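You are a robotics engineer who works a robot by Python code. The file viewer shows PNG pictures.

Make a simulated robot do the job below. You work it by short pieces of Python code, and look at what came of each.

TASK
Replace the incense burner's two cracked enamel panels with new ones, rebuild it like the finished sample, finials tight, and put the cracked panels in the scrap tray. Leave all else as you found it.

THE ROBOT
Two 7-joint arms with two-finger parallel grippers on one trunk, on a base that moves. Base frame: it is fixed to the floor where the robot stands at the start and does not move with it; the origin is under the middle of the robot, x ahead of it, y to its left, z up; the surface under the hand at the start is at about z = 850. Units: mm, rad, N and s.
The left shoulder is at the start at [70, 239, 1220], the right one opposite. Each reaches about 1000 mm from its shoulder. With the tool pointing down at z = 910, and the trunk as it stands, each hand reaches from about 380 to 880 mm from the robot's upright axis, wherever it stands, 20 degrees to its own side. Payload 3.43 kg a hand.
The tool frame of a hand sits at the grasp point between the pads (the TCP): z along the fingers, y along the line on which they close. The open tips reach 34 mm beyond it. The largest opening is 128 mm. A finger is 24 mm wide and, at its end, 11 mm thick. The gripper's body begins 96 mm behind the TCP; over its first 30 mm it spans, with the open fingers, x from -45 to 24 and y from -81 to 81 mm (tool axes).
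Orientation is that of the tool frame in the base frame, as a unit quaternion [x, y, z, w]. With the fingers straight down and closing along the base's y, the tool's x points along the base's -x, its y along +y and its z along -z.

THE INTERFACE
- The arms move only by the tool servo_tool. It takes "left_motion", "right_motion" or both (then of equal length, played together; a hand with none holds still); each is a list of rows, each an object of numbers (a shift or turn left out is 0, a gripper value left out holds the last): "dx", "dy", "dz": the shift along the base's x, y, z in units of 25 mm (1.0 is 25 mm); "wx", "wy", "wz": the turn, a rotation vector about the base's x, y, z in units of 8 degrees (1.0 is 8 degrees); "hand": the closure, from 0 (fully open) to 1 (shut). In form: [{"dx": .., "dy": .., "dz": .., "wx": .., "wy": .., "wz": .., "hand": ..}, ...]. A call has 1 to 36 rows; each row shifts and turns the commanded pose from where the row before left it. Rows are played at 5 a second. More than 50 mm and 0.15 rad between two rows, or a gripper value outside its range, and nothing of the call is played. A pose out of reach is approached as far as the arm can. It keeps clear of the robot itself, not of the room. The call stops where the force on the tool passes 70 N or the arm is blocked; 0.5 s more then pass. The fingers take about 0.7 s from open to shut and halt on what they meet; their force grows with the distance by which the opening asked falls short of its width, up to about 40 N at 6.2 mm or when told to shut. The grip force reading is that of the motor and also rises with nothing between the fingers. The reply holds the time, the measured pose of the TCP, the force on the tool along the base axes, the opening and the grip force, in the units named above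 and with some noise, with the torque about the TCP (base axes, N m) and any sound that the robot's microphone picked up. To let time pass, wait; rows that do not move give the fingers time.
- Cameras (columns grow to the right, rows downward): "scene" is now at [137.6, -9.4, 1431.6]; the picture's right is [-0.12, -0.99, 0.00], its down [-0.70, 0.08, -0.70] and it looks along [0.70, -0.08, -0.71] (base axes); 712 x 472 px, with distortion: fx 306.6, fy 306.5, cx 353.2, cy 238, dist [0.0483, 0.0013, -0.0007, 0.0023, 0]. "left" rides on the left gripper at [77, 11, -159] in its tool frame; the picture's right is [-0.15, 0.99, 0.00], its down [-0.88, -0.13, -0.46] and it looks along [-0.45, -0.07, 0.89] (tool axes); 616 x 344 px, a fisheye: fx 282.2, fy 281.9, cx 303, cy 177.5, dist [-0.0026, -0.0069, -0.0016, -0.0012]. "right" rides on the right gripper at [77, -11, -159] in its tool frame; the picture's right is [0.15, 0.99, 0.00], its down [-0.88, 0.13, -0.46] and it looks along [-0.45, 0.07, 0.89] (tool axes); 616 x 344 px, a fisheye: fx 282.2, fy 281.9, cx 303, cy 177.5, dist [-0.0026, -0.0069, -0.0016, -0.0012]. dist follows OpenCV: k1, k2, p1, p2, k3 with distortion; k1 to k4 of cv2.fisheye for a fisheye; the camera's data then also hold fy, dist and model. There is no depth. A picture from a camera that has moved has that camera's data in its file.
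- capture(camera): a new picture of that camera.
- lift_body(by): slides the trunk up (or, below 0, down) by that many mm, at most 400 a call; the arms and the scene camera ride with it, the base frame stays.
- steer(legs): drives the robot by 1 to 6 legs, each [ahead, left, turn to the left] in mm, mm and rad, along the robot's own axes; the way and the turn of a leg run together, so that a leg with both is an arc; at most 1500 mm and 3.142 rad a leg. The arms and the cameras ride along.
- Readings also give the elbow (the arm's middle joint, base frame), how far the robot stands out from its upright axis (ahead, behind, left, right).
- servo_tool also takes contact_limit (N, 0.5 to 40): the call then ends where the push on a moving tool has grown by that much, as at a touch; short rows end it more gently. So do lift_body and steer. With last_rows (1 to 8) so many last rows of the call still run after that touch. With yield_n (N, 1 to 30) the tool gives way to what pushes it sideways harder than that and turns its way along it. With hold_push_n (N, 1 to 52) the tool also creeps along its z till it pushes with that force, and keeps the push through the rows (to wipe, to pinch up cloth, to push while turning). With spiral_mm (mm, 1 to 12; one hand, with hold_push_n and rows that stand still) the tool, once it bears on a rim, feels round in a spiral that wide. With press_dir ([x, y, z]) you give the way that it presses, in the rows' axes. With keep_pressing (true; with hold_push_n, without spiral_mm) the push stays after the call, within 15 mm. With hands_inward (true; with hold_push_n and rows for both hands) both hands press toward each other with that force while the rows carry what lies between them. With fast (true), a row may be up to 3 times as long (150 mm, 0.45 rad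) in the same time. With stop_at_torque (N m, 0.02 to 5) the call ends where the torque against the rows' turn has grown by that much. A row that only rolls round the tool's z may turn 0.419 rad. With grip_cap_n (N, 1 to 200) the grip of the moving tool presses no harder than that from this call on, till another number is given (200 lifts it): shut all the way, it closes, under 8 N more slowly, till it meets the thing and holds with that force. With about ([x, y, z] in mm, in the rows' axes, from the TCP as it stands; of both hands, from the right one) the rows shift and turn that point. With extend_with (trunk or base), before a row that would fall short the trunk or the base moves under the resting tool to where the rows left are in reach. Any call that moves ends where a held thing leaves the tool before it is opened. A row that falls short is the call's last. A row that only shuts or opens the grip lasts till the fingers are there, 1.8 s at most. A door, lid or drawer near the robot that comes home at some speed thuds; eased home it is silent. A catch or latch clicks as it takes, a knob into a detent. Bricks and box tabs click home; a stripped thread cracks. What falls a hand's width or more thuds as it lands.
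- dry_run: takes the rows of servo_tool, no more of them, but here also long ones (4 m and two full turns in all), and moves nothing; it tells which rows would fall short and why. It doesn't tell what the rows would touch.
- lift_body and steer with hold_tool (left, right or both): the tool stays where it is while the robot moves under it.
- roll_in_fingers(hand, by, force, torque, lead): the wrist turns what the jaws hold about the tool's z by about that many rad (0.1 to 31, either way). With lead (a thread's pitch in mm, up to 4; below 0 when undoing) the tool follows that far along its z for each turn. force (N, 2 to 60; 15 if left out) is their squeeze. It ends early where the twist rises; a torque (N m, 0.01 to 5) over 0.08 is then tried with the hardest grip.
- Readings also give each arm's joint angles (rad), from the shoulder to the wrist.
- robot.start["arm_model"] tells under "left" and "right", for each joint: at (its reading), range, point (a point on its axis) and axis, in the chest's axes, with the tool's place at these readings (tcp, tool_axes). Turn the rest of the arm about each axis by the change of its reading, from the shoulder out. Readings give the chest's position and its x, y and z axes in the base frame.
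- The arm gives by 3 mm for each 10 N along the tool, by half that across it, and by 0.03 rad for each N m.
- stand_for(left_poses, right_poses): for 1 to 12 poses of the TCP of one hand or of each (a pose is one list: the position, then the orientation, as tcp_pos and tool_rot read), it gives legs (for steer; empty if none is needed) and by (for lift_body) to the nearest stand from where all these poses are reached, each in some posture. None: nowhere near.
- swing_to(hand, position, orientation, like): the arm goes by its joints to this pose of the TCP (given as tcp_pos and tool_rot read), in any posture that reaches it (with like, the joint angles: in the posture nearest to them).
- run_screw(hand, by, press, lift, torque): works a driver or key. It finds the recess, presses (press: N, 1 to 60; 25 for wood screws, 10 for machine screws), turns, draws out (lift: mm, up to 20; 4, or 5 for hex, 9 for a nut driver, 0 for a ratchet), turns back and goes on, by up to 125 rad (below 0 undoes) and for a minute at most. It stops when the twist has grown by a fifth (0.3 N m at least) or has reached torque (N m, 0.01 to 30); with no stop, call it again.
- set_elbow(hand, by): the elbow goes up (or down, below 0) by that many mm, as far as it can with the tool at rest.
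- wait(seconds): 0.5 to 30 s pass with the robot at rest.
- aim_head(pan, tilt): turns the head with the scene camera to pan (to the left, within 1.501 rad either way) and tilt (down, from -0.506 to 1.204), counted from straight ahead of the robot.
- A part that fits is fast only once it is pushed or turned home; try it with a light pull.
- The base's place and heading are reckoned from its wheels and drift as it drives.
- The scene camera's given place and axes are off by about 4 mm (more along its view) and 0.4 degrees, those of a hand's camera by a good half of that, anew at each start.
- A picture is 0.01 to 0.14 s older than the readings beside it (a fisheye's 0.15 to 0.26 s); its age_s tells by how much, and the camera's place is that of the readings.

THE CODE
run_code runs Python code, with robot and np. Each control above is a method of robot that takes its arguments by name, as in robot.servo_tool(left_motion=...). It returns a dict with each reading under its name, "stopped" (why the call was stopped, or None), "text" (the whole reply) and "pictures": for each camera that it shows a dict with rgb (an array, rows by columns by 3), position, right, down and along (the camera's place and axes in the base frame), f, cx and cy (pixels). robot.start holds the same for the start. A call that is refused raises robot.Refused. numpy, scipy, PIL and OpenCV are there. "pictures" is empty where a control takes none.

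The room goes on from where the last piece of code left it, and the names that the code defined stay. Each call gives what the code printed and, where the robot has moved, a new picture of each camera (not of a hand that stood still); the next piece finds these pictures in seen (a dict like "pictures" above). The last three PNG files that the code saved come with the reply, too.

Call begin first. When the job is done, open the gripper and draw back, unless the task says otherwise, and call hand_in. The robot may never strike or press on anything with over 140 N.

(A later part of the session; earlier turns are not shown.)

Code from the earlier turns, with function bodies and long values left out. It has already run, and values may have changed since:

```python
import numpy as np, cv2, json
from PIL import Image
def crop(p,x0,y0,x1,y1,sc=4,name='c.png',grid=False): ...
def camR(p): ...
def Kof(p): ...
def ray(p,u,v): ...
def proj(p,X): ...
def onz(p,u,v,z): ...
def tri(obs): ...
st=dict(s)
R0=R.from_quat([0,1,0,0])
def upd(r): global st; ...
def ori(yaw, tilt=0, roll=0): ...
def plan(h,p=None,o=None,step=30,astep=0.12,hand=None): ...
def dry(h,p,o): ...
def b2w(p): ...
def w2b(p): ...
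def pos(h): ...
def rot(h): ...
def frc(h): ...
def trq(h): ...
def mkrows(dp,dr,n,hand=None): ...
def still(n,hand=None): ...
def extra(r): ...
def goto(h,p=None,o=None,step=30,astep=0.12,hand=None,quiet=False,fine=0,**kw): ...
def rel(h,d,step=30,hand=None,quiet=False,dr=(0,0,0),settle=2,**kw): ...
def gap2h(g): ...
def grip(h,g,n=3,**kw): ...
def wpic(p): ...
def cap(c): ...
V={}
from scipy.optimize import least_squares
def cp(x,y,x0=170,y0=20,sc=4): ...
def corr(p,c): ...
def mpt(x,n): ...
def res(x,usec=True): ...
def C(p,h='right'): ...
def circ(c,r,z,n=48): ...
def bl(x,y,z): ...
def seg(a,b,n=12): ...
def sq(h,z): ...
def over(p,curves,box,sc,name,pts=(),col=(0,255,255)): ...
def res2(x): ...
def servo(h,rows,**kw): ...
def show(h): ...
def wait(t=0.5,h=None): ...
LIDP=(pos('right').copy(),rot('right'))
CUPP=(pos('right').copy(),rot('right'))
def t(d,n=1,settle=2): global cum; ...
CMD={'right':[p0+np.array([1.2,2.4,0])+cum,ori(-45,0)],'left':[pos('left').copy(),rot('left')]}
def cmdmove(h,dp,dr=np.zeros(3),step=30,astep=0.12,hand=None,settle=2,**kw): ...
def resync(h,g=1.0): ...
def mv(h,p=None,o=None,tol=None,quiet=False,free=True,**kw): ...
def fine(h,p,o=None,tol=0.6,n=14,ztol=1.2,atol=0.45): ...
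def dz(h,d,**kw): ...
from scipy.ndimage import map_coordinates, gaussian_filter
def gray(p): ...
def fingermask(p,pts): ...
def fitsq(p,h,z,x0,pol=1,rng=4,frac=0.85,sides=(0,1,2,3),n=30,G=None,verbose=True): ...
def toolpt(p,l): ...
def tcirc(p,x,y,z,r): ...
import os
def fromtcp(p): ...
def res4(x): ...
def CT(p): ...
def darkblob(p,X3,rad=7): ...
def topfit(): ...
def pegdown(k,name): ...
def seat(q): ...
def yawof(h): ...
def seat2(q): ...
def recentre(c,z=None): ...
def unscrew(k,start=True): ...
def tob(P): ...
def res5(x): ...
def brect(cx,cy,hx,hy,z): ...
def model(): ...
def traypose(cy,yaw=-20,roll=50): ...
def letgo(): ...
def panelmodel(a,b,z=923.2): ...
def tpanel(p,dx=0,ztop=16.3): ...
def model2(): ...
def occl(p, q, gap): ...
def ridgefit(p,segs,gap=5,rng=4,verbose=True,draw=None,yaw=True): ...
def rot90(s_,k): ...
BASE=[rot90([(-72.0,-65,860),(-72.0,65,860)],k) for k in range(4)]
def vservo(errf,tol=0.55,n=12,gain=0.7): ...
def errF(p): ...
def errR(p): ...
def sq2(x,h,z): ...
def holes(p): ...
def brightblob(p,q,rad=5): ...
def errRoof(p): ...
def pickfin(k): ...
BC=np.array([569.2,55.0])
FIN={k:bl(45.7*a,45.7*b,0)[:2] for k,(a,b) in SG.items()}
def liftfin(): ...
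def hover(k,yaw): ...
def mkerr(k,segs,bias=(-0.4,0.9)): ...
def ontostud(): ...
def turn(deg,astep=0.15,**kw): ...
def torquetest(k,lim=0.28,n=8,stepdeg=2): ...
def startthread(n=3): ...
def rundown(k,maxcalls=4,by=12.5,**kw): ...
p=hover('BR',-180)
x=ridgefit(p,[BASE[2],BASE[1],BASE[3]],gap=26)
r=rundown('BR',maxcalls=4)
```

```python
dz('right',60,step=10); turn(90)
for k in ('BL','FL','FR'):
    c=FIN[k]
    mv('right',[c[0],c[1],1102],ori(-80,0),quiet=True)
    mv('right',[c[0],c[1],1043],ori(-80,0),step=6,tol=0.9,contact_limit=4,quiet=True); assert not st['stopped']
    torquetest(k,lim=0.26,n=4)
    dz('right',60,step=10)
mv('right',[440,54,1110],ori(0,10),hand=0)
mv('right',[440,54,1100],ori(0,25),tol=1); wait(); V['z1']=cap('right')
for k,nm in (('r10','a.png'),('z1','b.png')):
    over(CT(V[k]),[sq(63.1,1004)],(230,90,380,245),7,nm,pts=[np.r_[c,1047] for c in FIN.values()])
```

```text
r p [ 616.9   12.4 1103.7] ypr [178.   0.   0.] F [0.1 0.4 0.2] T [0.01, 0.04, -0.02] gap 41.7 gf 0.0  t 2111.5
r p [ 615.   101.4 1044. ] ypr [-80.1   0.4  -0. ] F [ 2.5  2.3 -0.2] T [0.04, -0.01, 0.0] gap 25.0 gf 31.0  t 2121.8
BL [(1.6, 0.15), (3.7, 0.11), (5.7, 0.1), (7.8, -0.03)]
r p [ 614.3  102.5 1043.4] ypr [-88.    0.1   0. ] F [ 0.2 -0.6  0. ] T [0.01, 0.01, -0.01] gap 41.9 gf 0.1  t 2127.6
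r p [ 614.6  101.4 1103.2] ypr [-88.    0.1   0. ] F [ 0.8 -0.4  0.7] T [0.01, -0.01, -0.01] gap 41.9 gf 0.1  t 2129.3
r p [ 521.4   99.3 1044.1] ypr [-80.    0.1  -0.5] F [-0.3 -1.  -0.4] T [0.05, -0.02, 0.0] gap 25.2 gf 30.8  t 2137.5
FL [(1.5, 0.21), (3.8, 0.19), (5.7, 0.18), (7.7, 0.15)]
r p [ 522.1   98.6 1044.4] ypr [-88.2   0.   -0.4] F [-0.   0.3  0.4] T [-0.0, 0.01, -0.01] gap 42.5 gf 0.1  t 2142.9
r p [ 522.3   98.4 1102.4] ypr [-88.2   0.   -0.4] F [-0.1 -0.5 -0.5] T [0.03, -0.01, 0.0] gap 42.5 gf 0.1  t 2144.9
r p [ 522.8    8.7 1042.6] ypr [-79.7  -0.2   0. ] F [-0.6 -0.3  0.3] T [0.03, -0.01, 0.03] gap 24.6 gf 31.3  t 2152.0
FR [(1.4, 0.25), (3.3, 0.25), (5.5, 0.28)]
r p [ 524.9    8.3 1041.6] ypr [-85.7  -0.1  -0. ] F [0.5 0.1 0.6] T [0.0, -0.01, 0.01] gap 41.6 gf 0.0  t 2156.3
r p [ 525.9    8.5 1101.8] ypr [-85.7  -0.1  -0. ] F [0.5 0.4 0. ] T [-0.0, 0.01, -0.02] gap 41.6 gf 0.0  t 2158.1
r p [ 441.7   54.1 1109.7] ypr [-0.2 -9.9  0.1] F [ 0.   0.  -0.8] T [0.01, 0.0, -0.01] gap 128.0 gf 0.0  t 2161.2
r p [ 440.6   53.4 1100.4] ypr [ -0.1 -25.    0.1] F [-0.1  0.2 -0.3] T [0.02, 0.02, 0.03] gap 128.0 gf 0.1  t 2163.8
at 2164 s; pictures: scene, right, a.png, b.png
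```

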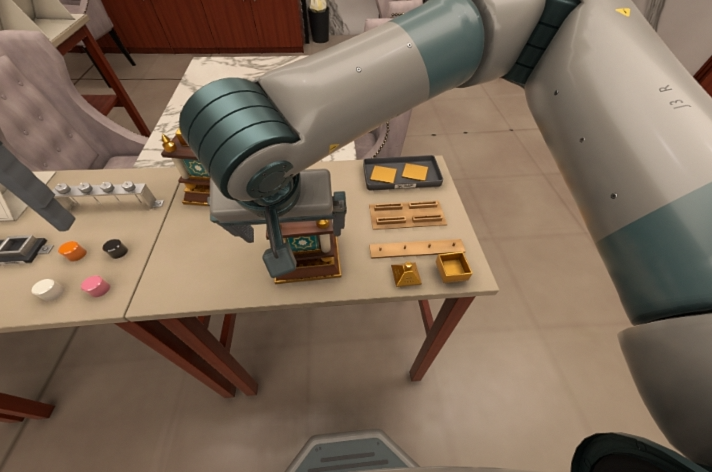

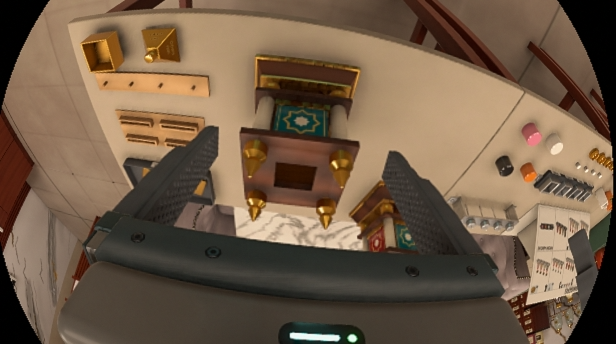

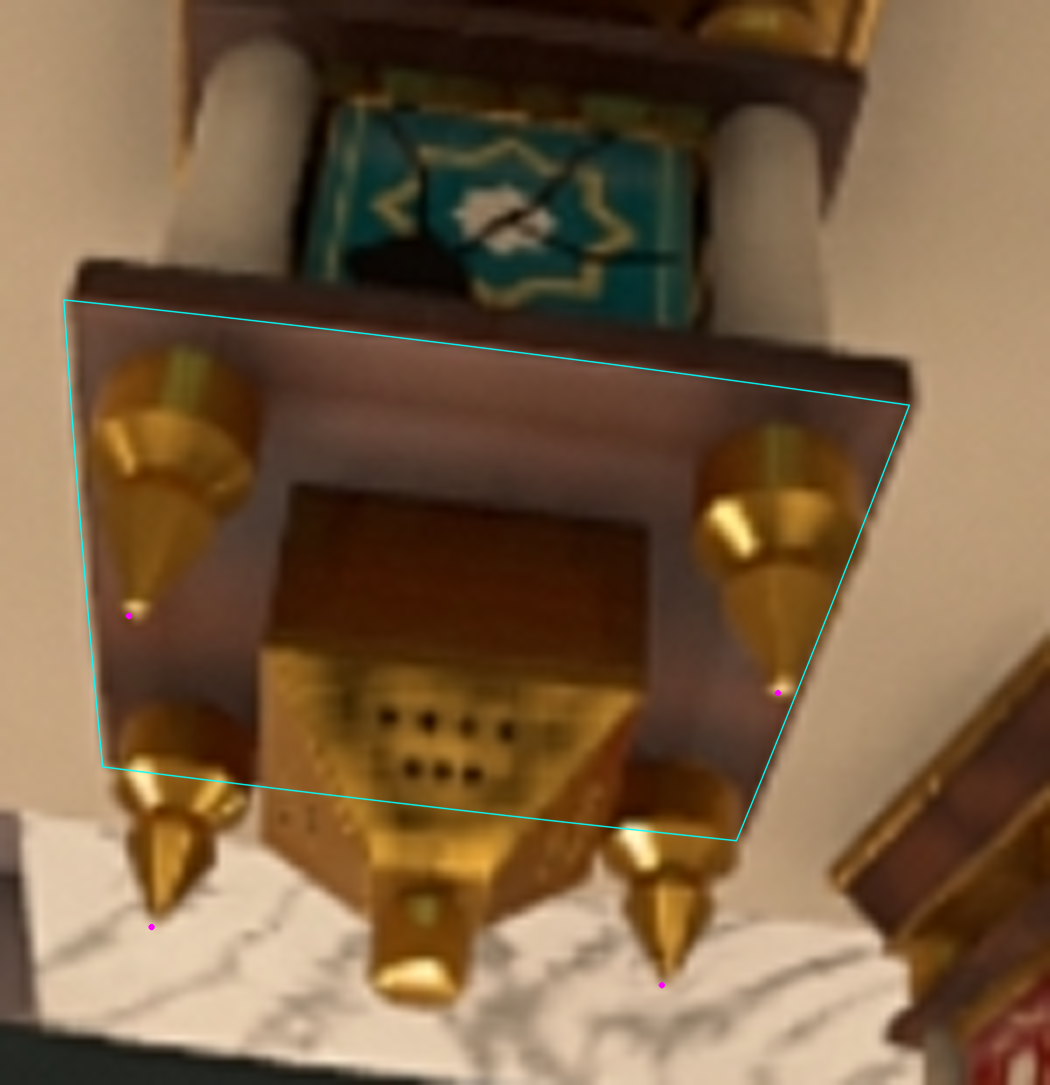

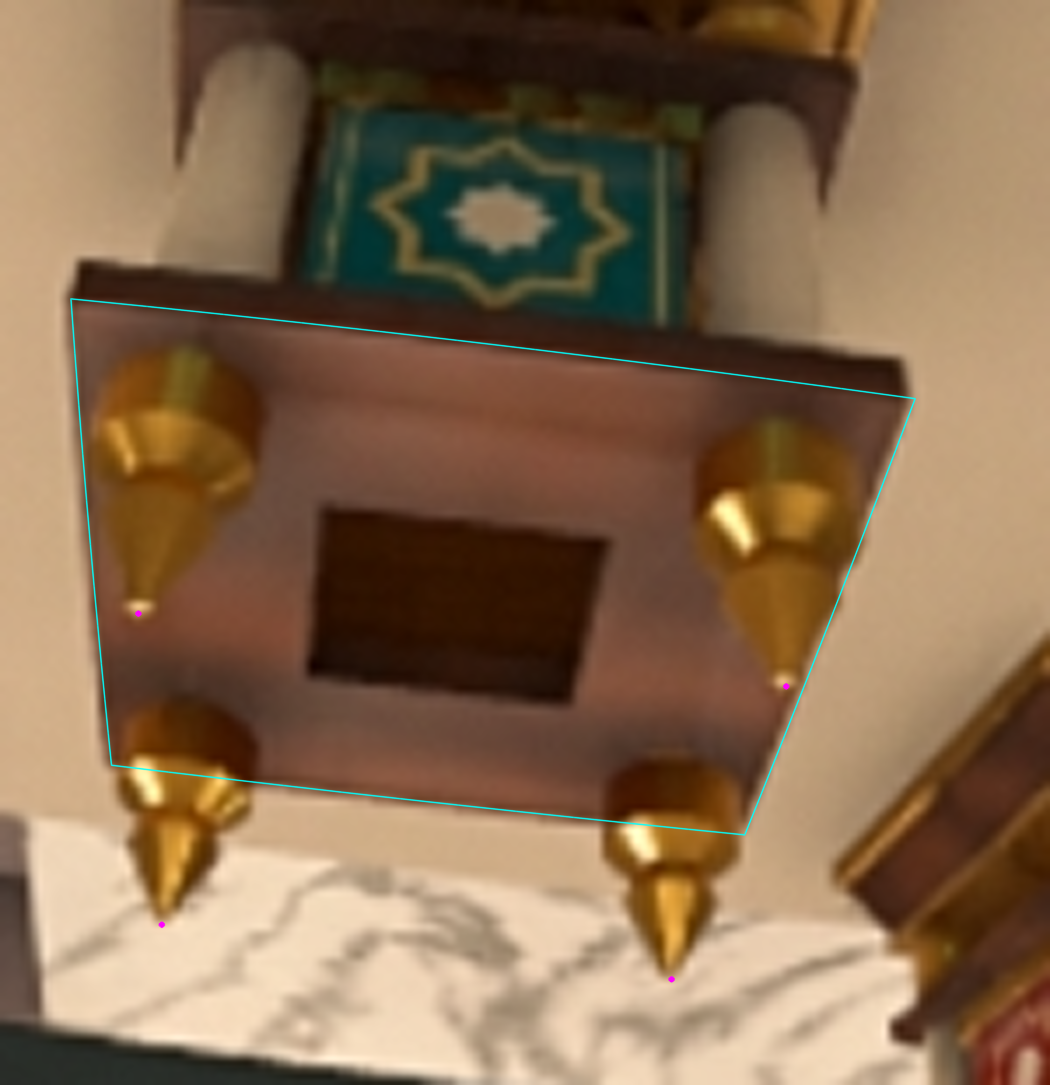

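```python
mv('right',[480,54,1115],ori(0,0),hand=gap2h(42))
def tt2(k,yaw=-60):
    c=FIN[k]
    mv('right',[c[0],c[1],1105],ori(yaw,0),quiet=True)
    mv('right',[c[0],c[1],1042],ori(yaw,0),step=6,tol=0.8,contact_limit=4,quiet=True); assert not st['stopped']
    grip('right',0,n=6,grip_cap_n=40); a=cap('right'); y0=yawof('right')
    r=turn(-40,astep=0.03,settle=0,stop_at_torque=0.22); show('right'); print(k,'turned',round(y0-yawof('right'),1))
    wait(0.5,'right'); b=cap('right')
    grip('right',42); resync('right'); dz('right',62,step=10)
    return a,b
a,b=tt2('BL'); a2,b2=tt2('FL')
V['t8']=topfit()
```

```text
r p [ 480.1   53.1 1115.7] ypr [0.1 0.2 0.3] F [ 0.3  0.  -1.2] T [-0.0, 0.01, 0.01] gap 56.1 gf 0.1  t 2166.4
r p [ 612.6  102.5 1042.7] ypr [-60.1  -0.1  -0.1] F [-2.8 -0.9  0.2] T [0.05, 0.01, 0.08] gap 24.8 gf 40.3  t 2174.3
  >> stopped in row 9 (right hand): the torque grew by the amount asked; the commanded pose is now the measured one
r p [ 612.5  102.7 1042.7] ypr [-71.2  -0.3  -0. ] F [-0.4 -0.1  0.9] T [-0.01, -0.01, -0.2] gap 24.8 gf 39.8 STOP t 2177.3
BL turned 11.1
r p [ 612.5  102.7 1042.7] ypr [-70.8  -0.2   0. ] F [-1.1 -0.3  0.1] T [-0.02, 0.08, -0.19] gap 24.3 gf 40.0  t 2177.8
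   meanF [-1.3 -0.5  0.3]
r p [ 612.7  102.9 1042.6] ypr [-70.3  -0.3  -0. ] F [ 0.6 -0.5  0.1] T [0.01, -0.01, -0.03] gap 41.5 gf 0.1  t 2178.7
r p [ 612.8  103.7 1103.6] ypr [-70.3  -0.3  -0. ] F [ 0.2  0.2 -0.6] T [-0.01, 0.01, -0.03] gap 41.5 gf 0.0  t 2180.8
r p [ 522.9   99.5 1042.6] ypr [-60.3  -0.1   0.2] F [-0.2 -0.5  0.4] T [0.04, -0.08, -0.04] gap 25.1 gf 39.8  t 2189.3
  >> stopped in row 7 (right hand): the torque grew by the amount asked; the commanded pose is now the measured one
r p [ 522.6  100.1 1042.6] ypr [-69.2  -0.4  -0.1] F [-1.   0.3  0.5] T [0.06, -0.04, -0.39] gap 24.6 gf 38.2 STOP t 2192.0
FL turned 9.0
r p [ 522.6  100.1 1042.6] ypr [-68.8  -0.4  -0.1] F [-0.6 -0.4 -1.2] T [0.07, -0.03, -0.25] gap 24.6 gf 37.8  t 2192.6
   meanF [-1.2 -0.5  0.3]
r p [ 520.9   99.1 1042.1] ypr [-68.3  -0.4  -0.1] F [ 0.  -0.1 -0.5] T [-0.02, 0.04, 0.0] gap 41.6 gf 0.0  t 2193.6
r p [ 521.7  100.8 1105.7] ypr [-68.3  -0.4  -0.1] F [ 0.4  0.4 -0.4] T [-0.0, 0.04, 0.0] gap 41.6 gf 0.0  t 2195.5
fit [569.37, 53.82, 1.21, 0.37] n 93 med 0.14
fit [569.87, 54.25, 0.78, -0.06] n 93 med 0.18
at 2199 s; pictures: scene, right
```

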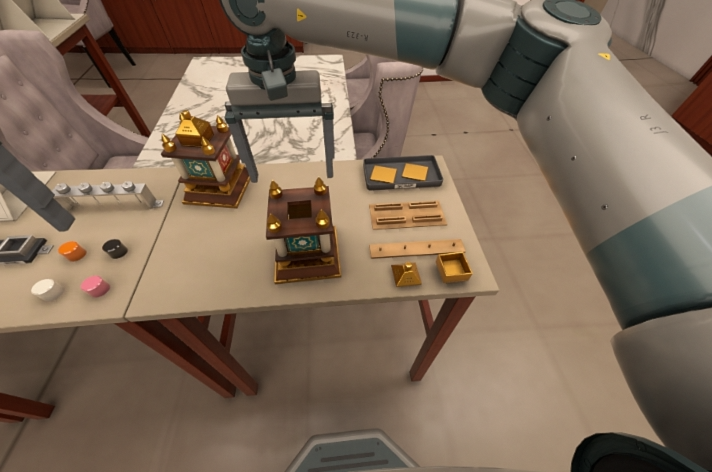

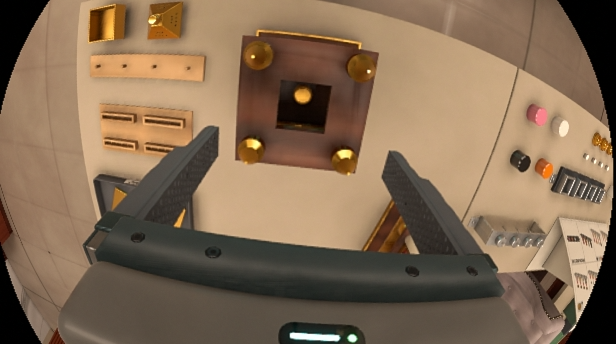

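```python
g=CUPP[0]
mv('right',[g[0],g[1],1110],ori(1.5,0),hand=gap2h(76))
mv('right',[g[0],g[1],945],ori(1.5,0),step=20,tol=1)
mv('right',[g[0],g[1],901.5],ori(1.5,0),step=6,tol=0.8,contact_limit=4); assert not st['stopped']
grip('right',0,n=6,grip_cap_n=20)
dz('right',15,step=2,contact_limit=5); assert not st['stopped']
mv('right',[g[0],g[1],1125],None,step=20)
mv('right',[569.9,54.2,1125],ori(1.0,0),step=20)
mv('right',[569.9,54.2,1060],ori(1.0,0),step=5,contact_limit=3); wait(0.5,'right'); V['u1']=cap('right')
def cupinhand(p):
    segs=[rot90([(-27,-22,0),(-27,22,0)],k) for k in range(4)]
    G=gray(p); z=12.3; loc=np.vstack([np.linspace(a,b,15) for a,b in segs]); nor=np.repeat([[-1,0,0],[0,-1,0],[1,0,0],[0,1,0]],15,0)
    def W(x,l):
        a=np.radians(x[2]); M=np.array([[np.cos(a),-np.sin(a)],[np.sin(a),np.cos(a)]])
        return toolpt(p,np.c_[l[:,:2]@M.T*(1+x[3]/27)+x[:2],np.full(len(l),z)])
    x=np.zeros(4)
    for rg in (4,2.5):
        q=proj(p,W(x,loc)); nn=proj(p,W(x,loc+nor))-q; nn/=np.linalg.norm(nn,axis=1)[:,None]
        ss=np.arange(-rg-3,rg+3.01,0.125); P=q[:,None]+nn[:,None]*ss[None,:,None]
        I=map_coordinates(G,[P[...,1],P[...,0]],order=3); gg=I[:,24:-24]-0.5*(I[:,:-48]+I[:,48:]); E=q+nn*ss[24:-24][gg.argmax(1)][:,None]
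        x=least_squares(lambda y:((proj(p,W(y,loc))-E)*nn).sum(1),x,loss='cauchy',f_scale=0.3).x
    return x
np.set_printoptions(precision=2)
for k in ('c3','c5','u1'):
    p=CT(V[k]); print(k,cupinhand(p)); x=fitsq(p,63.1,1004,[569.5,54.5,1.1],sides=(1,2,3)); print('  roof-tcp',x[:2]-p['tp'][:2],'yaw',x[2],(p['tr']*R0.inv()).as_euler('ZYX',degrees=True)[0])
np.set_printoptions(precision=1)
over(p,[sq2(x,63.1,1004),sq2(x,24,1004)],(200,30,410,230),5,'a.png')
```

```text
r p [ 484.1 -277.5 1109.8] ypr [1.3 0.1 0.1] F [ 0.4  0.4 -0.3] T [0.03, 0.0, -0.01] gap 76.2 gf 0.1  t 2202.0
r p [ 483.2 -272.9  945.7] ypr [1.5 0.  0.1] F [0.4 0.2 0.5] T [-0.0, 0.01, 0.0] gap 76.2 gf 0.1  t 2209.5
r p [ 483.2 -273.7  902. ] ypr [1.5 0.  0.1] F [-0.4 -0.1  0. ] T [-0.01, 0.01, -0.05] gap 76.2 gf 0.0  t 2214.1
r p [ 483.7 -273.9  901.5] ypr [1.5 0.3 0. ] F [-0.1 -0.   0.1] T [0.03, -0.01, -0.03] gap 57.5 gf 19.3  t 2216.3
r p [ 484.3 -274.7  916.7] ypr [1.5 0.3 0. ] F [ 0.3  0.4 -1.5] T [0.0, 0.0, -0.03] gap 57.5 gf 19.4  t 2218.5
r p [ 483.  -273.3 1126.9] ypr [1.5 0.3 0. ] F [-0.8 -0.9 -1. ] T [0.02, 0.01, 0.03] gap 57.5 gf 19.5  t 2221.3
r p [ 572.2   53.2 1125.7] ypr [1.  0.1 0.2] F [ 0.  -0.8 -1.5] T [-0.03, -0.03, -0.01] gap 57.5 gf 19.1  t 2225.4
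r p [ 571.3   52.9 1061.4] ypr [1.  0.2 0.2] F [-1.2 -0.8 -1.5] T [-0.01, 0.01, 0.01] gap 57.5 gf 19.0  t 2228.7
r p [ 571.1   53.1 1060.9] ypr [1.  0.2 0.2] F [ 0.5 -1.2 -0.9] T [0.0, -0.01, 0.06] gap 57.5 gf 19.3  t 2229.2
   meanF [-0.1  0.5 -1.3]
c3 [ 0.63 -0.17  0.02  0.38]
fit [570.14, 55.38, 1.05, 0.33] n 59 med 0.12
  roof-tcp [0. 1.] yaw 1.0478029382715897 1.2060555989794257
c5 [ 0.65 -0.2   0.11  0.36]
fit [572.47, 55.05, 1.02, 0.22] n 52 med 0.16
  roof-tcp [2.19 0.82] yaw 1.0153028387625602 1.2057384783729228
u1 [ 2.19 -0.24 -0.21  0.2 ]
fit [569.71, 53.74, 0.81, 0.1] n 62 med 0.13
  roof-tcp [-1.42  0.63] yaw 0.8094286337989195 0.9505923778848545
at 2229 s; pictures: scene, right, a.png
```

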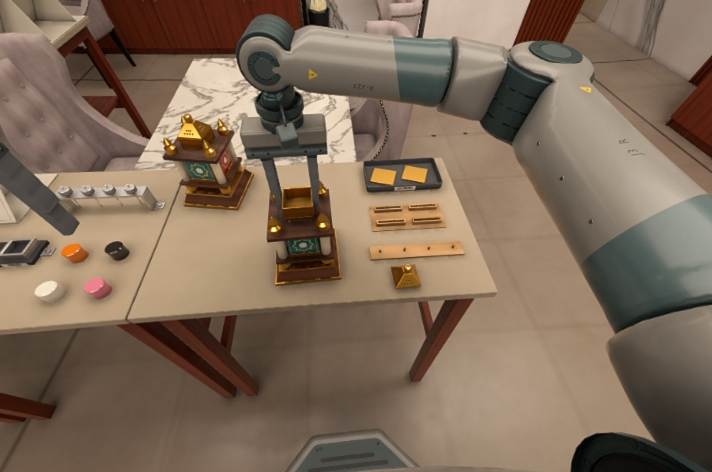

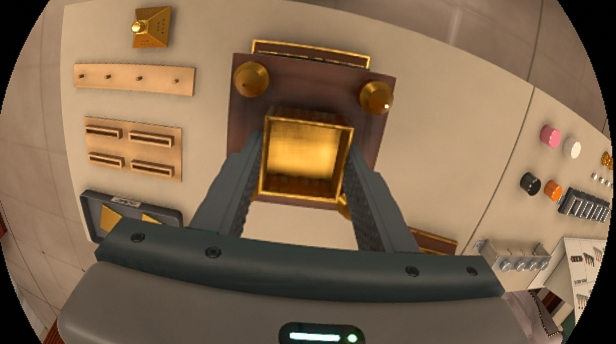

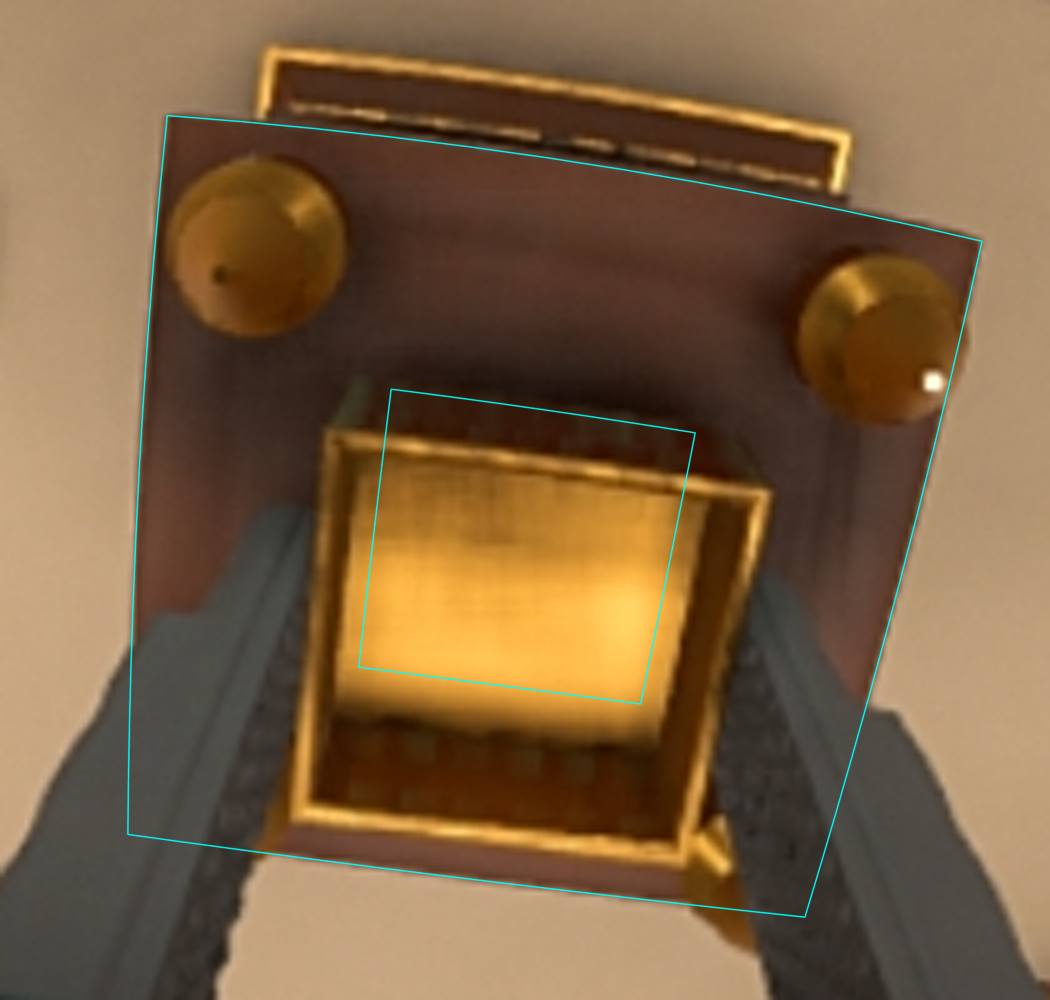

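```python
def errCup(p):
    x=fitsq(p,63.1,1004,[569.7,54,0.9],sides=(1,2,3),verbose=False); return x[:2]-p['tp'][:2]-[-1.2,0.0]
vservo(errCup,tol=0.55)
dz('right',1042-CMD['right'][0][2],step=0.8,settle=0,contact_limit=3.5); wait(0.5,'right')
print(errCup(CT(cap('right'))))
```

```text
err [-0.1  0.6] tcp [ 571.1   53.1 1060.9]
  err [-0.1  0.6] tcp [ 571.1   53.1 1060.9]
  err [ 0.5 -0.3] tcp [ 570.9   55.3 1061.3]
  >> stopped in row 21 (right hand): the force on the tool changed by as much as was asked; the commanded pose now lies on the row's line, as far along as the tool got
r p [ 570.1   55.2 1046.5] ypr [ 1.  -0.1  0. ] F [ 1.8 -0.5 -1.6] T [0.03, -0.13, -0.01] gap 57.5 gf 19.3 STOP t 2237.1
r p [ 570.1   55.2 1046.6] ypr [ 1.  -0.1  0. ] F [ 2.8 -0.2 -2.5] T [0.03, -0.14, -0.03] gap 57.5 gf 20.1  t 2237.6
   meanF [ 2.8 -0.2 -1.9]
[ 0.8 -0.5]
at 2238 s; pictures: scene, right
```

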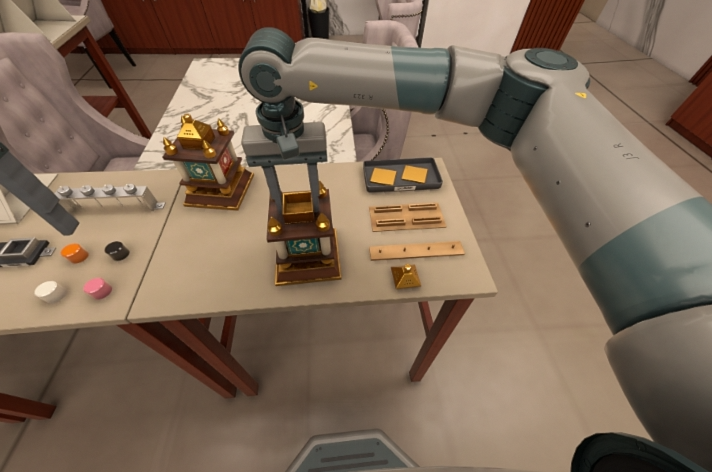

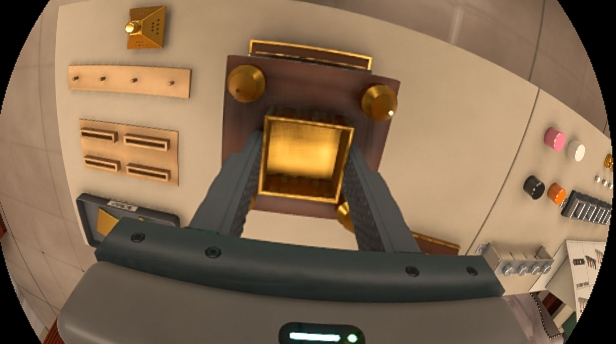

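```python
grip('right',74)
dz('right',35,step=5,contact_limit=4); assert not st['stopped']
dz('right',35,step=12)
V['t9']=topfit(); p=CT(V['t9'])
CUPS=[rot90([(-27.3,-22,1034.5),(-27.3,22,1034.5)],k) for k in range(4)]
xc=ridgefit(p,CUPS,gap=128); xr=fitsq(p,63.1,1004,[569.7,54,0.9]); print('cup-roof',xc-xr[:3])
g=LIDP[0]
mv('right',[g[0],g[1],1110],ori(1.4,0),hand=gap2h(40))
mv('right',[g[0],g[1],950],ori(1.4,0),step=20,tol=1)
mv('right',[g[0],g[1],919.6],ori(1.4,0),step=6,tol=0.8,contact_limit=4); assert not st['stopped']
wait(); V['w1']=cap('right')
ims=[]
for k in ('k','w1'):
    p=CT(V[k]); L=[toolpt(p,seg([a*28.5,b*28.5,59.5],[c*28.5,d*28.5,59.5])) for a,b,c,d in((1,1,1,-1),(1,-1,-1,-1),(-1,-1,-1,1),(-1,1,1,1))]
    over(p,L,(255,85,360,185),6,'t.png'); ims.append(np.array(Image.open('t.png')))
Image.fromarray(np.hstack(ims)).save('a.png'); os.remove('t.png')
```

```text
r p [ 568.5   53.5 1047.6] ypr [ 1.  -0.1 -0.1] F [-0.4  0.7  0.3] T [-0.01, 0.02, 0.01] gap 73.4 gf 0.2  t 2238.6
r p [ 569.4   54.7 1082. ] ypr [ 1.  -0.2  0.2] F [ 0.6 -0.1 -0.8] T [0.02, -0.01, -0.01] gap 73.4 gf 0.0  t 2240.6
r p [ 568.5   54.3 1117.7] ypr [ 0.8 -0.   0.3] F [-0.6 -1.  -1. ] T [-0.01, 0.01, -0.01] gap 73.4 gf 0.2  t 2241.8
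fit [569.98, 53.08, 1.17, 0.28] n 92 med 0.11
fit [568.6, 55.59, 0.77, -0.25] n 93 med 0.12
ridge [567.28, 55.74, 1.11] n 68 [(17, 0.0), (17, -0.0), (17, 0.1), (17, 0.0)]
fit [568.6, 55.59, 0.78, -0.25] n 93 med 0.12
cup-roof [-1.3  0.1  0.3]
r p [ 487.3 -171.  1111.4] ypr [1.4 0.  0. ] F [-0.4 -0.1 -0.1] T [0.01, 0.03, -0.02] gap 56.6 gf 0.1  t 2246.1
r p [ 484.9 -169.4  950.3] ypr [ 1.5 -0.3 -0. ] F [0.4 0.2 0.1] T [0.01, -0.01, 0.01] gap 40.1 gf 0.1  t 2253.7
r p [ 485.1 -168.7  920.2] ypr [ 1.3  0.3 -0.1] F [0.1 0.5 0. ] T [-0.02, -0.02, 0.0] gap 40.1 gf 0.0  t 2255.5
at 2256 s; pictures: scene, right, a.png
```

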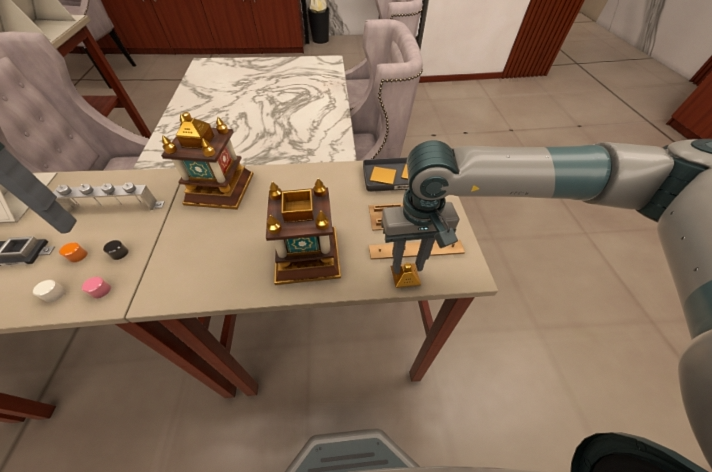

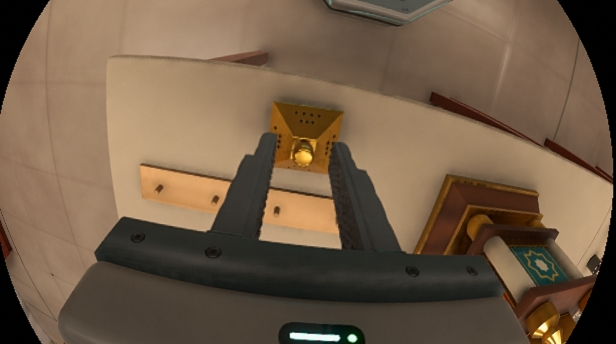

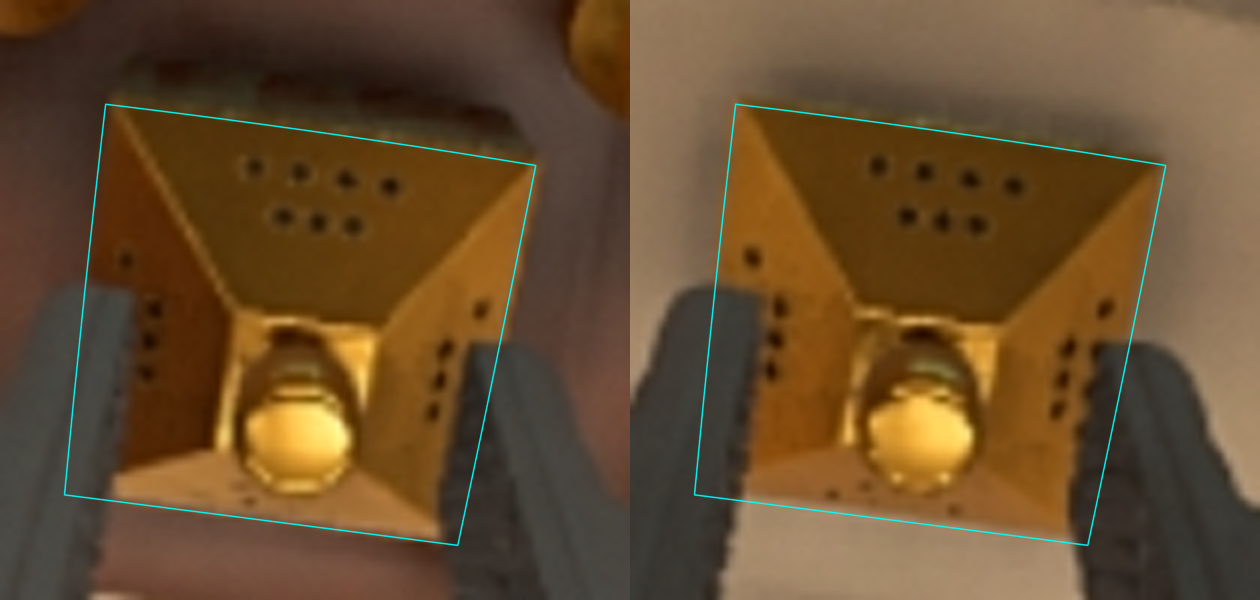

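```python
grip('right',0,n=6,grip_cap_n=20)
dz('right',15,step=2,contact_limit=5); assert not st['stopped']
mv('right',[g[0],g[1],1150],None,step=20)
mv('right',[569,54.2,1150],ori(1.1,0),step=20)
mv('right',[569,54.2,1109.5],ori(1.1,0),step=5,contact_limit=3); wait(0.5,'right'); V['w2']=cap('right')
def lidholes(p):
    o=[]
    for xy in ((254,166),(301,172),(346,180),(389,187),(284,217),(318,222),(353,226)):
        u,v=cp(*xy,255,85,6); o.append((u,v))
    return np.array(o)
def lidoff(p):
    G=gray(p); H=lidholes(p); best=None
    for du in np.arange(-4,4.01,0.1):
        for dv in np.arange(-5,5.01,0.1):
            s_=map_coordinates(G,[H[:,1]+dv,H[:,0]+du],order=1).sum()-map_coordinates(G,[H[:,1]+dv-3,H[:,0]+du],order=1).sum()*0.5-map_coordinates(G,[H[:,1]+dv+3,H[:,0]+du],order=1).sum()*0.5
            if best is None or s_<best[0]: best=(s_,du,dv)
    c=H.mean(0); z=p['tp'][2]-52
    return (onz(p,c[0]+best[1],c[1]+best[2],z)-onz(p,*c,z))[:2]
np.set_printoptions(precision=2)
for k in ('k','k2','w2'):
    p=CT(V[k]); x=fitsq(p,63.1,1004,[569.5,54.5,1.1],sides=(1,2,3)); print(k,'roof-tcp',x[:2]-p['tp'][:2],'lid',lidoff(p))
np.set_printoptions(precision=1)
crop(V['w2'],230,40,390,200,6,'a.png')
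```

```text
r p [ 485.4 -169.1  920.6] ypr [1.4 0.3 0. ] F [ 0.5 -0.6  2.2] T [-0.04, -0.02, 0.01] gap 14.6 gf 19.7  t 2258.4
r p [ 485.9 -168.6  935.5] ypr [ 1.4  0.3 -0.1] F [-0.5 -0.2 -0.6] T [-0.01, 0.02, 0.0] gap 14.6 gf 19.7  t 2260.7
r p [ 487.8 -170.9 1150.2] ypr [ 1.4  0.3 -0.1] F [ 0.1 -0.1 -1.3] T [0.01, -0.01, 0.05] gap 14.6 gf 20.1  t 2263.5
r p [ 570.4   53.7 1152.2] ypr [ 1.1  0.1 -0. ] F [-0.3  0.1  0.1] T [-0.02, 0.04, -0.02] gap 14.6 gf 20.1  t 2266.9
r p [ 570.1   54.3 1110.4] ypr [ 1.   0.2 -0.1] F [-0.6  0.3  0.3] T [-0.01, 0.01, 0.0] gap 14.6 gf 20.2  t 2269.3
r p [ 569.9   54.3 1110.2] ypr [ 1.   0.2 -0.1] F [ 0.4  0.4 -0.3] T [0.02, -0.02, 0.01] gap 14.6 gf 19.8  t 2269.8
   meanF [ 0.1  0.3 -0.8]
fit [569.33, 55.66, 0.94, 0.21] n 72 med 0.16
k roof-tcp [0.04 0.86] lid [-0.17  0.05]
fit [569.87, 54.99, 1.13, 0.29] n 67 med 0.14
k2 roof-tcp [-0.49  1.67] lid [-0.37 -0.69]
fit [569.87, 54.39, 0.91, 0.11] n 67 med 0.11
w2 roof-tcp [-0.05  0.09] lid [-0.44 -0.77]
at 2270 s; pictures: scene, right, a.png
```

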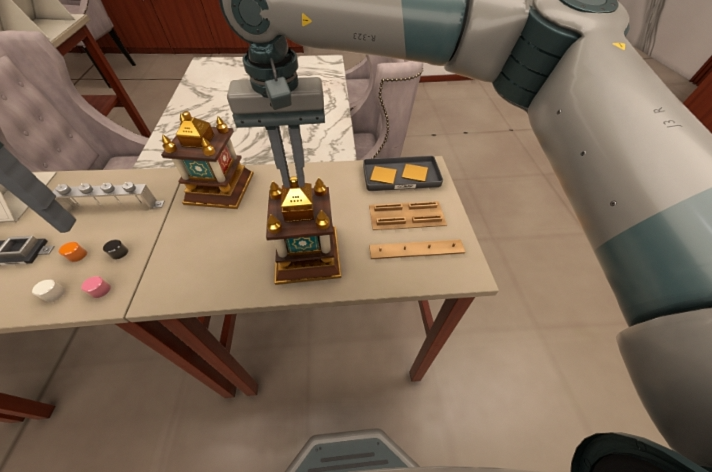

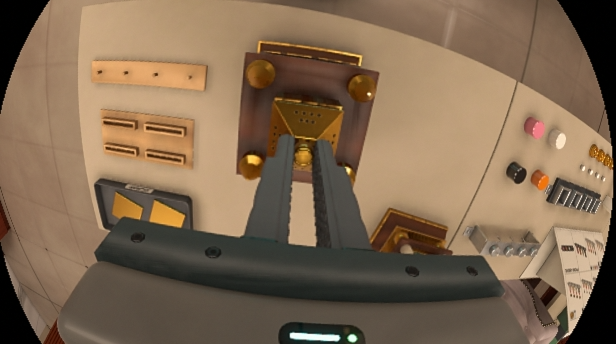

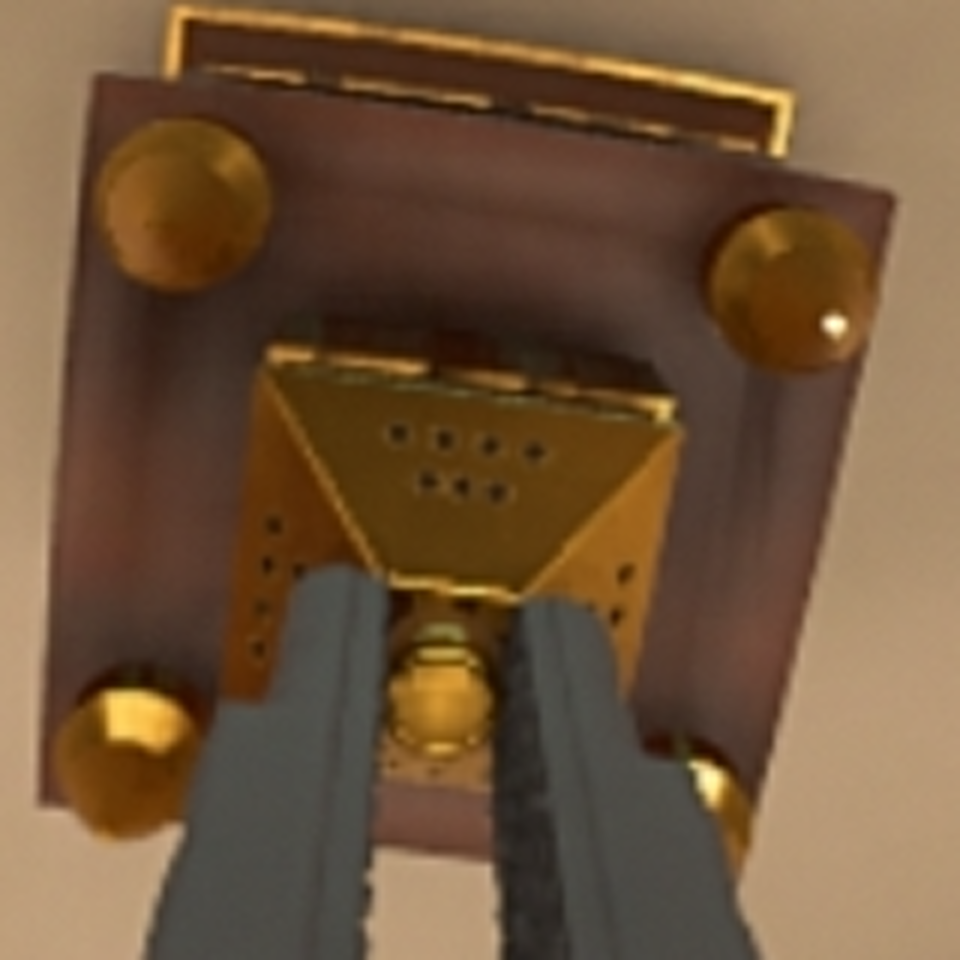

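```python
def errLid(p):
    x=fitsq(p,63.1,1004,[569.7,54,0.9],sides=(1,2,3),verbose=False); return x[:2]-p['tp'][:2]-[0.7,0.05]
vservo(errLid,tol=0.55)
dz('right',1093-CMD['right'][0][2],step=0.7,settle=0,contact_limit=3.5); wait(0.5,'right')
print(errLid(CT(cap('right'))))
crop(cap('scene'),255,160,355,290,8,'b.png')
```

```text
err [-0.7  0.1] tcp [ 569.9   54.3 1110.2]
  err [0.  0.5] tcp [ 568.4   53.5 1109.9]
  >> stopped in row 19 (right hand): the force on the tool changed by as much as was asked; the commanded pose now lies on the row's line, as far along as the tool got
r p [ 570.2   54.7 1099.4] ypr [ 1.   0.2 -0.1] F [-0.1 -0.3  0.8] T [0.0, 0.0, 0.01] gap 14.6 gf 19.8 STOP t 2276.2
r p [ 570.2   54.7 1099.4] ypr [ 1.   0.2 -0.1] F [-0.3 -0.7  0.5] T [-0.05, -0.01, 0.02] gap 14.6 gf 20.3  t 2276.7
   meanF [-0.1 -0.1  0.6]
[-0.8  0.1]
at 2277 s; pictures: scene, right, b.png
```

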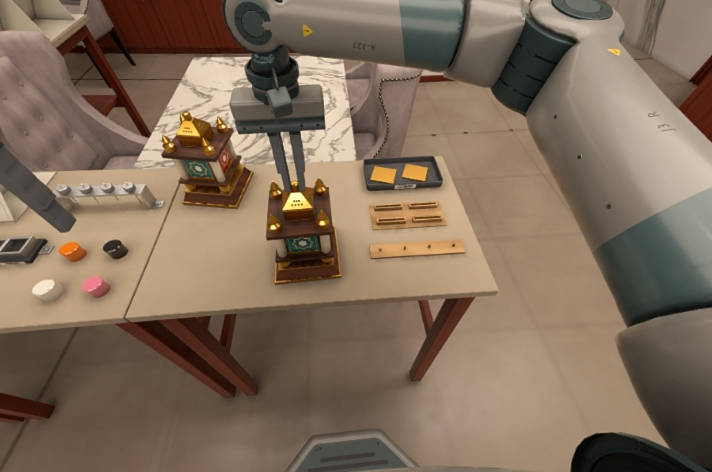

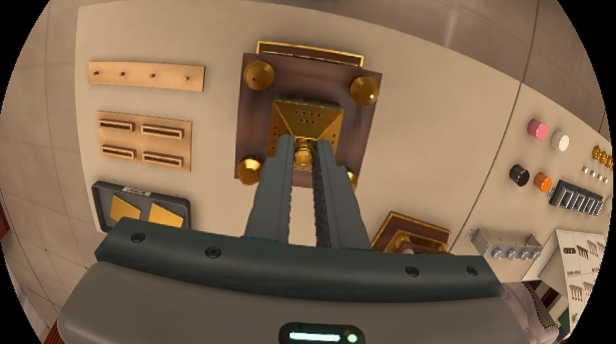

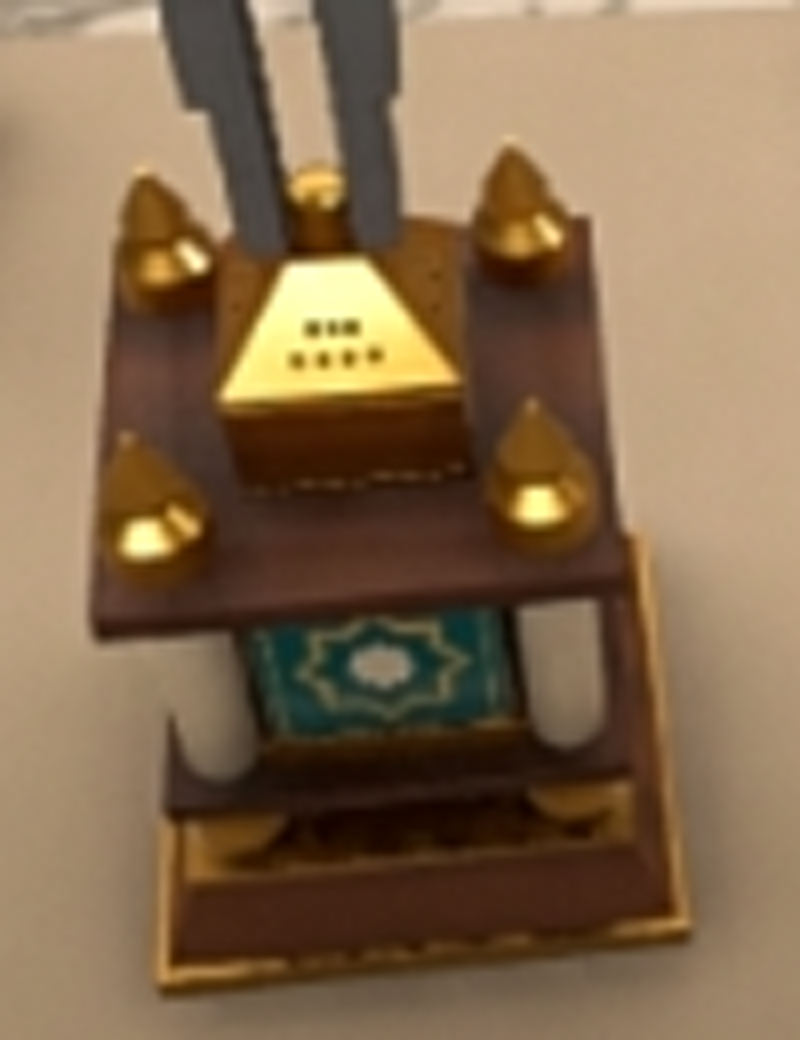

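```python
grip('right',45)
dz('right',25,step=5,contact_limit=4); assert not st['stopped']
dz('right',35,step=12)
mv('right',[440,54,1150],ori(0,10),hand=0)
mv('right',[440,54,1100],ori(0,25),tol=1); wait(); V['z2']=cap('right')
def flip(p,box,sc):
    x0,y0,x1,y1=box; return cv2.resize(np.ascontiguousarray(p['rgb'][y0:y1,x0:x1][::-1,::-1]),None,fx=sc,fy=sc,interpolation=cv2.INTER_CUBIC)
Image.fromarray(np.hstack([flip(V[k],(230,45,380,245),5) for k in ('r10','z2')])).save('a.png')
mv('right',[430,-30,1130],ori(20,25))
mv('right',[455,-65,1080],ori(40,35)); wait(); V['z3']=cap('right')
mv('right',[470,-40,1180],ori(30,20))
mv('right',[640,160,1180],ori(25,20),step=20)
mv('right',[700,190,1130],ori(28,25),step=15); wait(); V['z4']=cap('right')
Image.fromarray(np.hstack([flip(V[k],(225,40,385,245),5) for k in ('z3','z4')])).save('b.png')
```

```text
r p [ 570.4   55.1 1099.4] ypr [ 0.9  0.3 -0.2] F [-0.7  0.7  0.7] T [-0.02, -0.04, 0.04] gap 44.7 gf 0.0  t 2277.7
r p [ 569.6   53.  1125. ] ypr [ 1.   0.2 -0.1] F [-0.1 -0.1 -0.9] T [0.01, 0.01, -0.04] gap 44.7 gf 0.1  t 2279.3
r p [ 569.4   53.7 1159. ] ypr [ 0.9  0.3 -0.2] F [-0.3  0.4  0.1] T [0.0, -0.03, 0.01] gap 44.7 gf 0.0  t 2280.6
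r p [ 439.9   51.5 1151.1] ypr [-0.1 -9.9 -0.1] F [ 0.1 -0.3  0.3] T [0.04, 0.02, 0.01] gap 127.5 gf 0.0  t 2282.4
r p [ 439.8   54.3 1100.5] ypr [  0.1 -25.3  -0.1] F [-0.4  0.4 -0.5] T [-0.01, -0.01, 0.02] gap 127.5 gf 0.1  t 2286.1
r p [ 428.7  -31.6 1130.1] ypr [ 20.  -25.3   0. ] F [ 0.4 -0.4  0. ] T [-0.01, -0.01, 0.03] gap 127.5 gf 0.0  t 2288.3
  >> right hand out of reach, approached as far as the arm can: row 3 (row 3: joint 4 at its end (1 is at the shoulder); short by 14.0 mm and 0.087 rad)
r p [ 446.3  -49.1 1103.2] ypr [ 30.7 -30.2   0.7] F [ 0.6 -0.5  0.6] T [-0.02, -0.01, 0.0] gap 127.5 gf 0.1  t 2289.6
r p [ 471.2  -38.6 1182.3] ypr [ 30.2 -19.6  -0. ] F [ 0.  -0.1 -0.2] T [-0.03, -0.0, 0.03] gap 127.5 gf 0.0  t 2291.4
r p [ 640.4  161.1 1182.2] ypr [ 24.8 -19.7  -0.1] F [-0.5  0.6  0. ] T [0.01, -0.01, 0.03] gap 127.5 gf 0.0  t 2294.9
r p [ 703.6  189.7 1130.1] ypr [ 27.8 -24.4  -0.1] F [ 0.4  0.1 -0.4] T [0.03, 0.0, 0.02] gap 127.5 gf 0.0  t 2296.6
at 2297 s; pictures: scene, right, a.png, b.png
```

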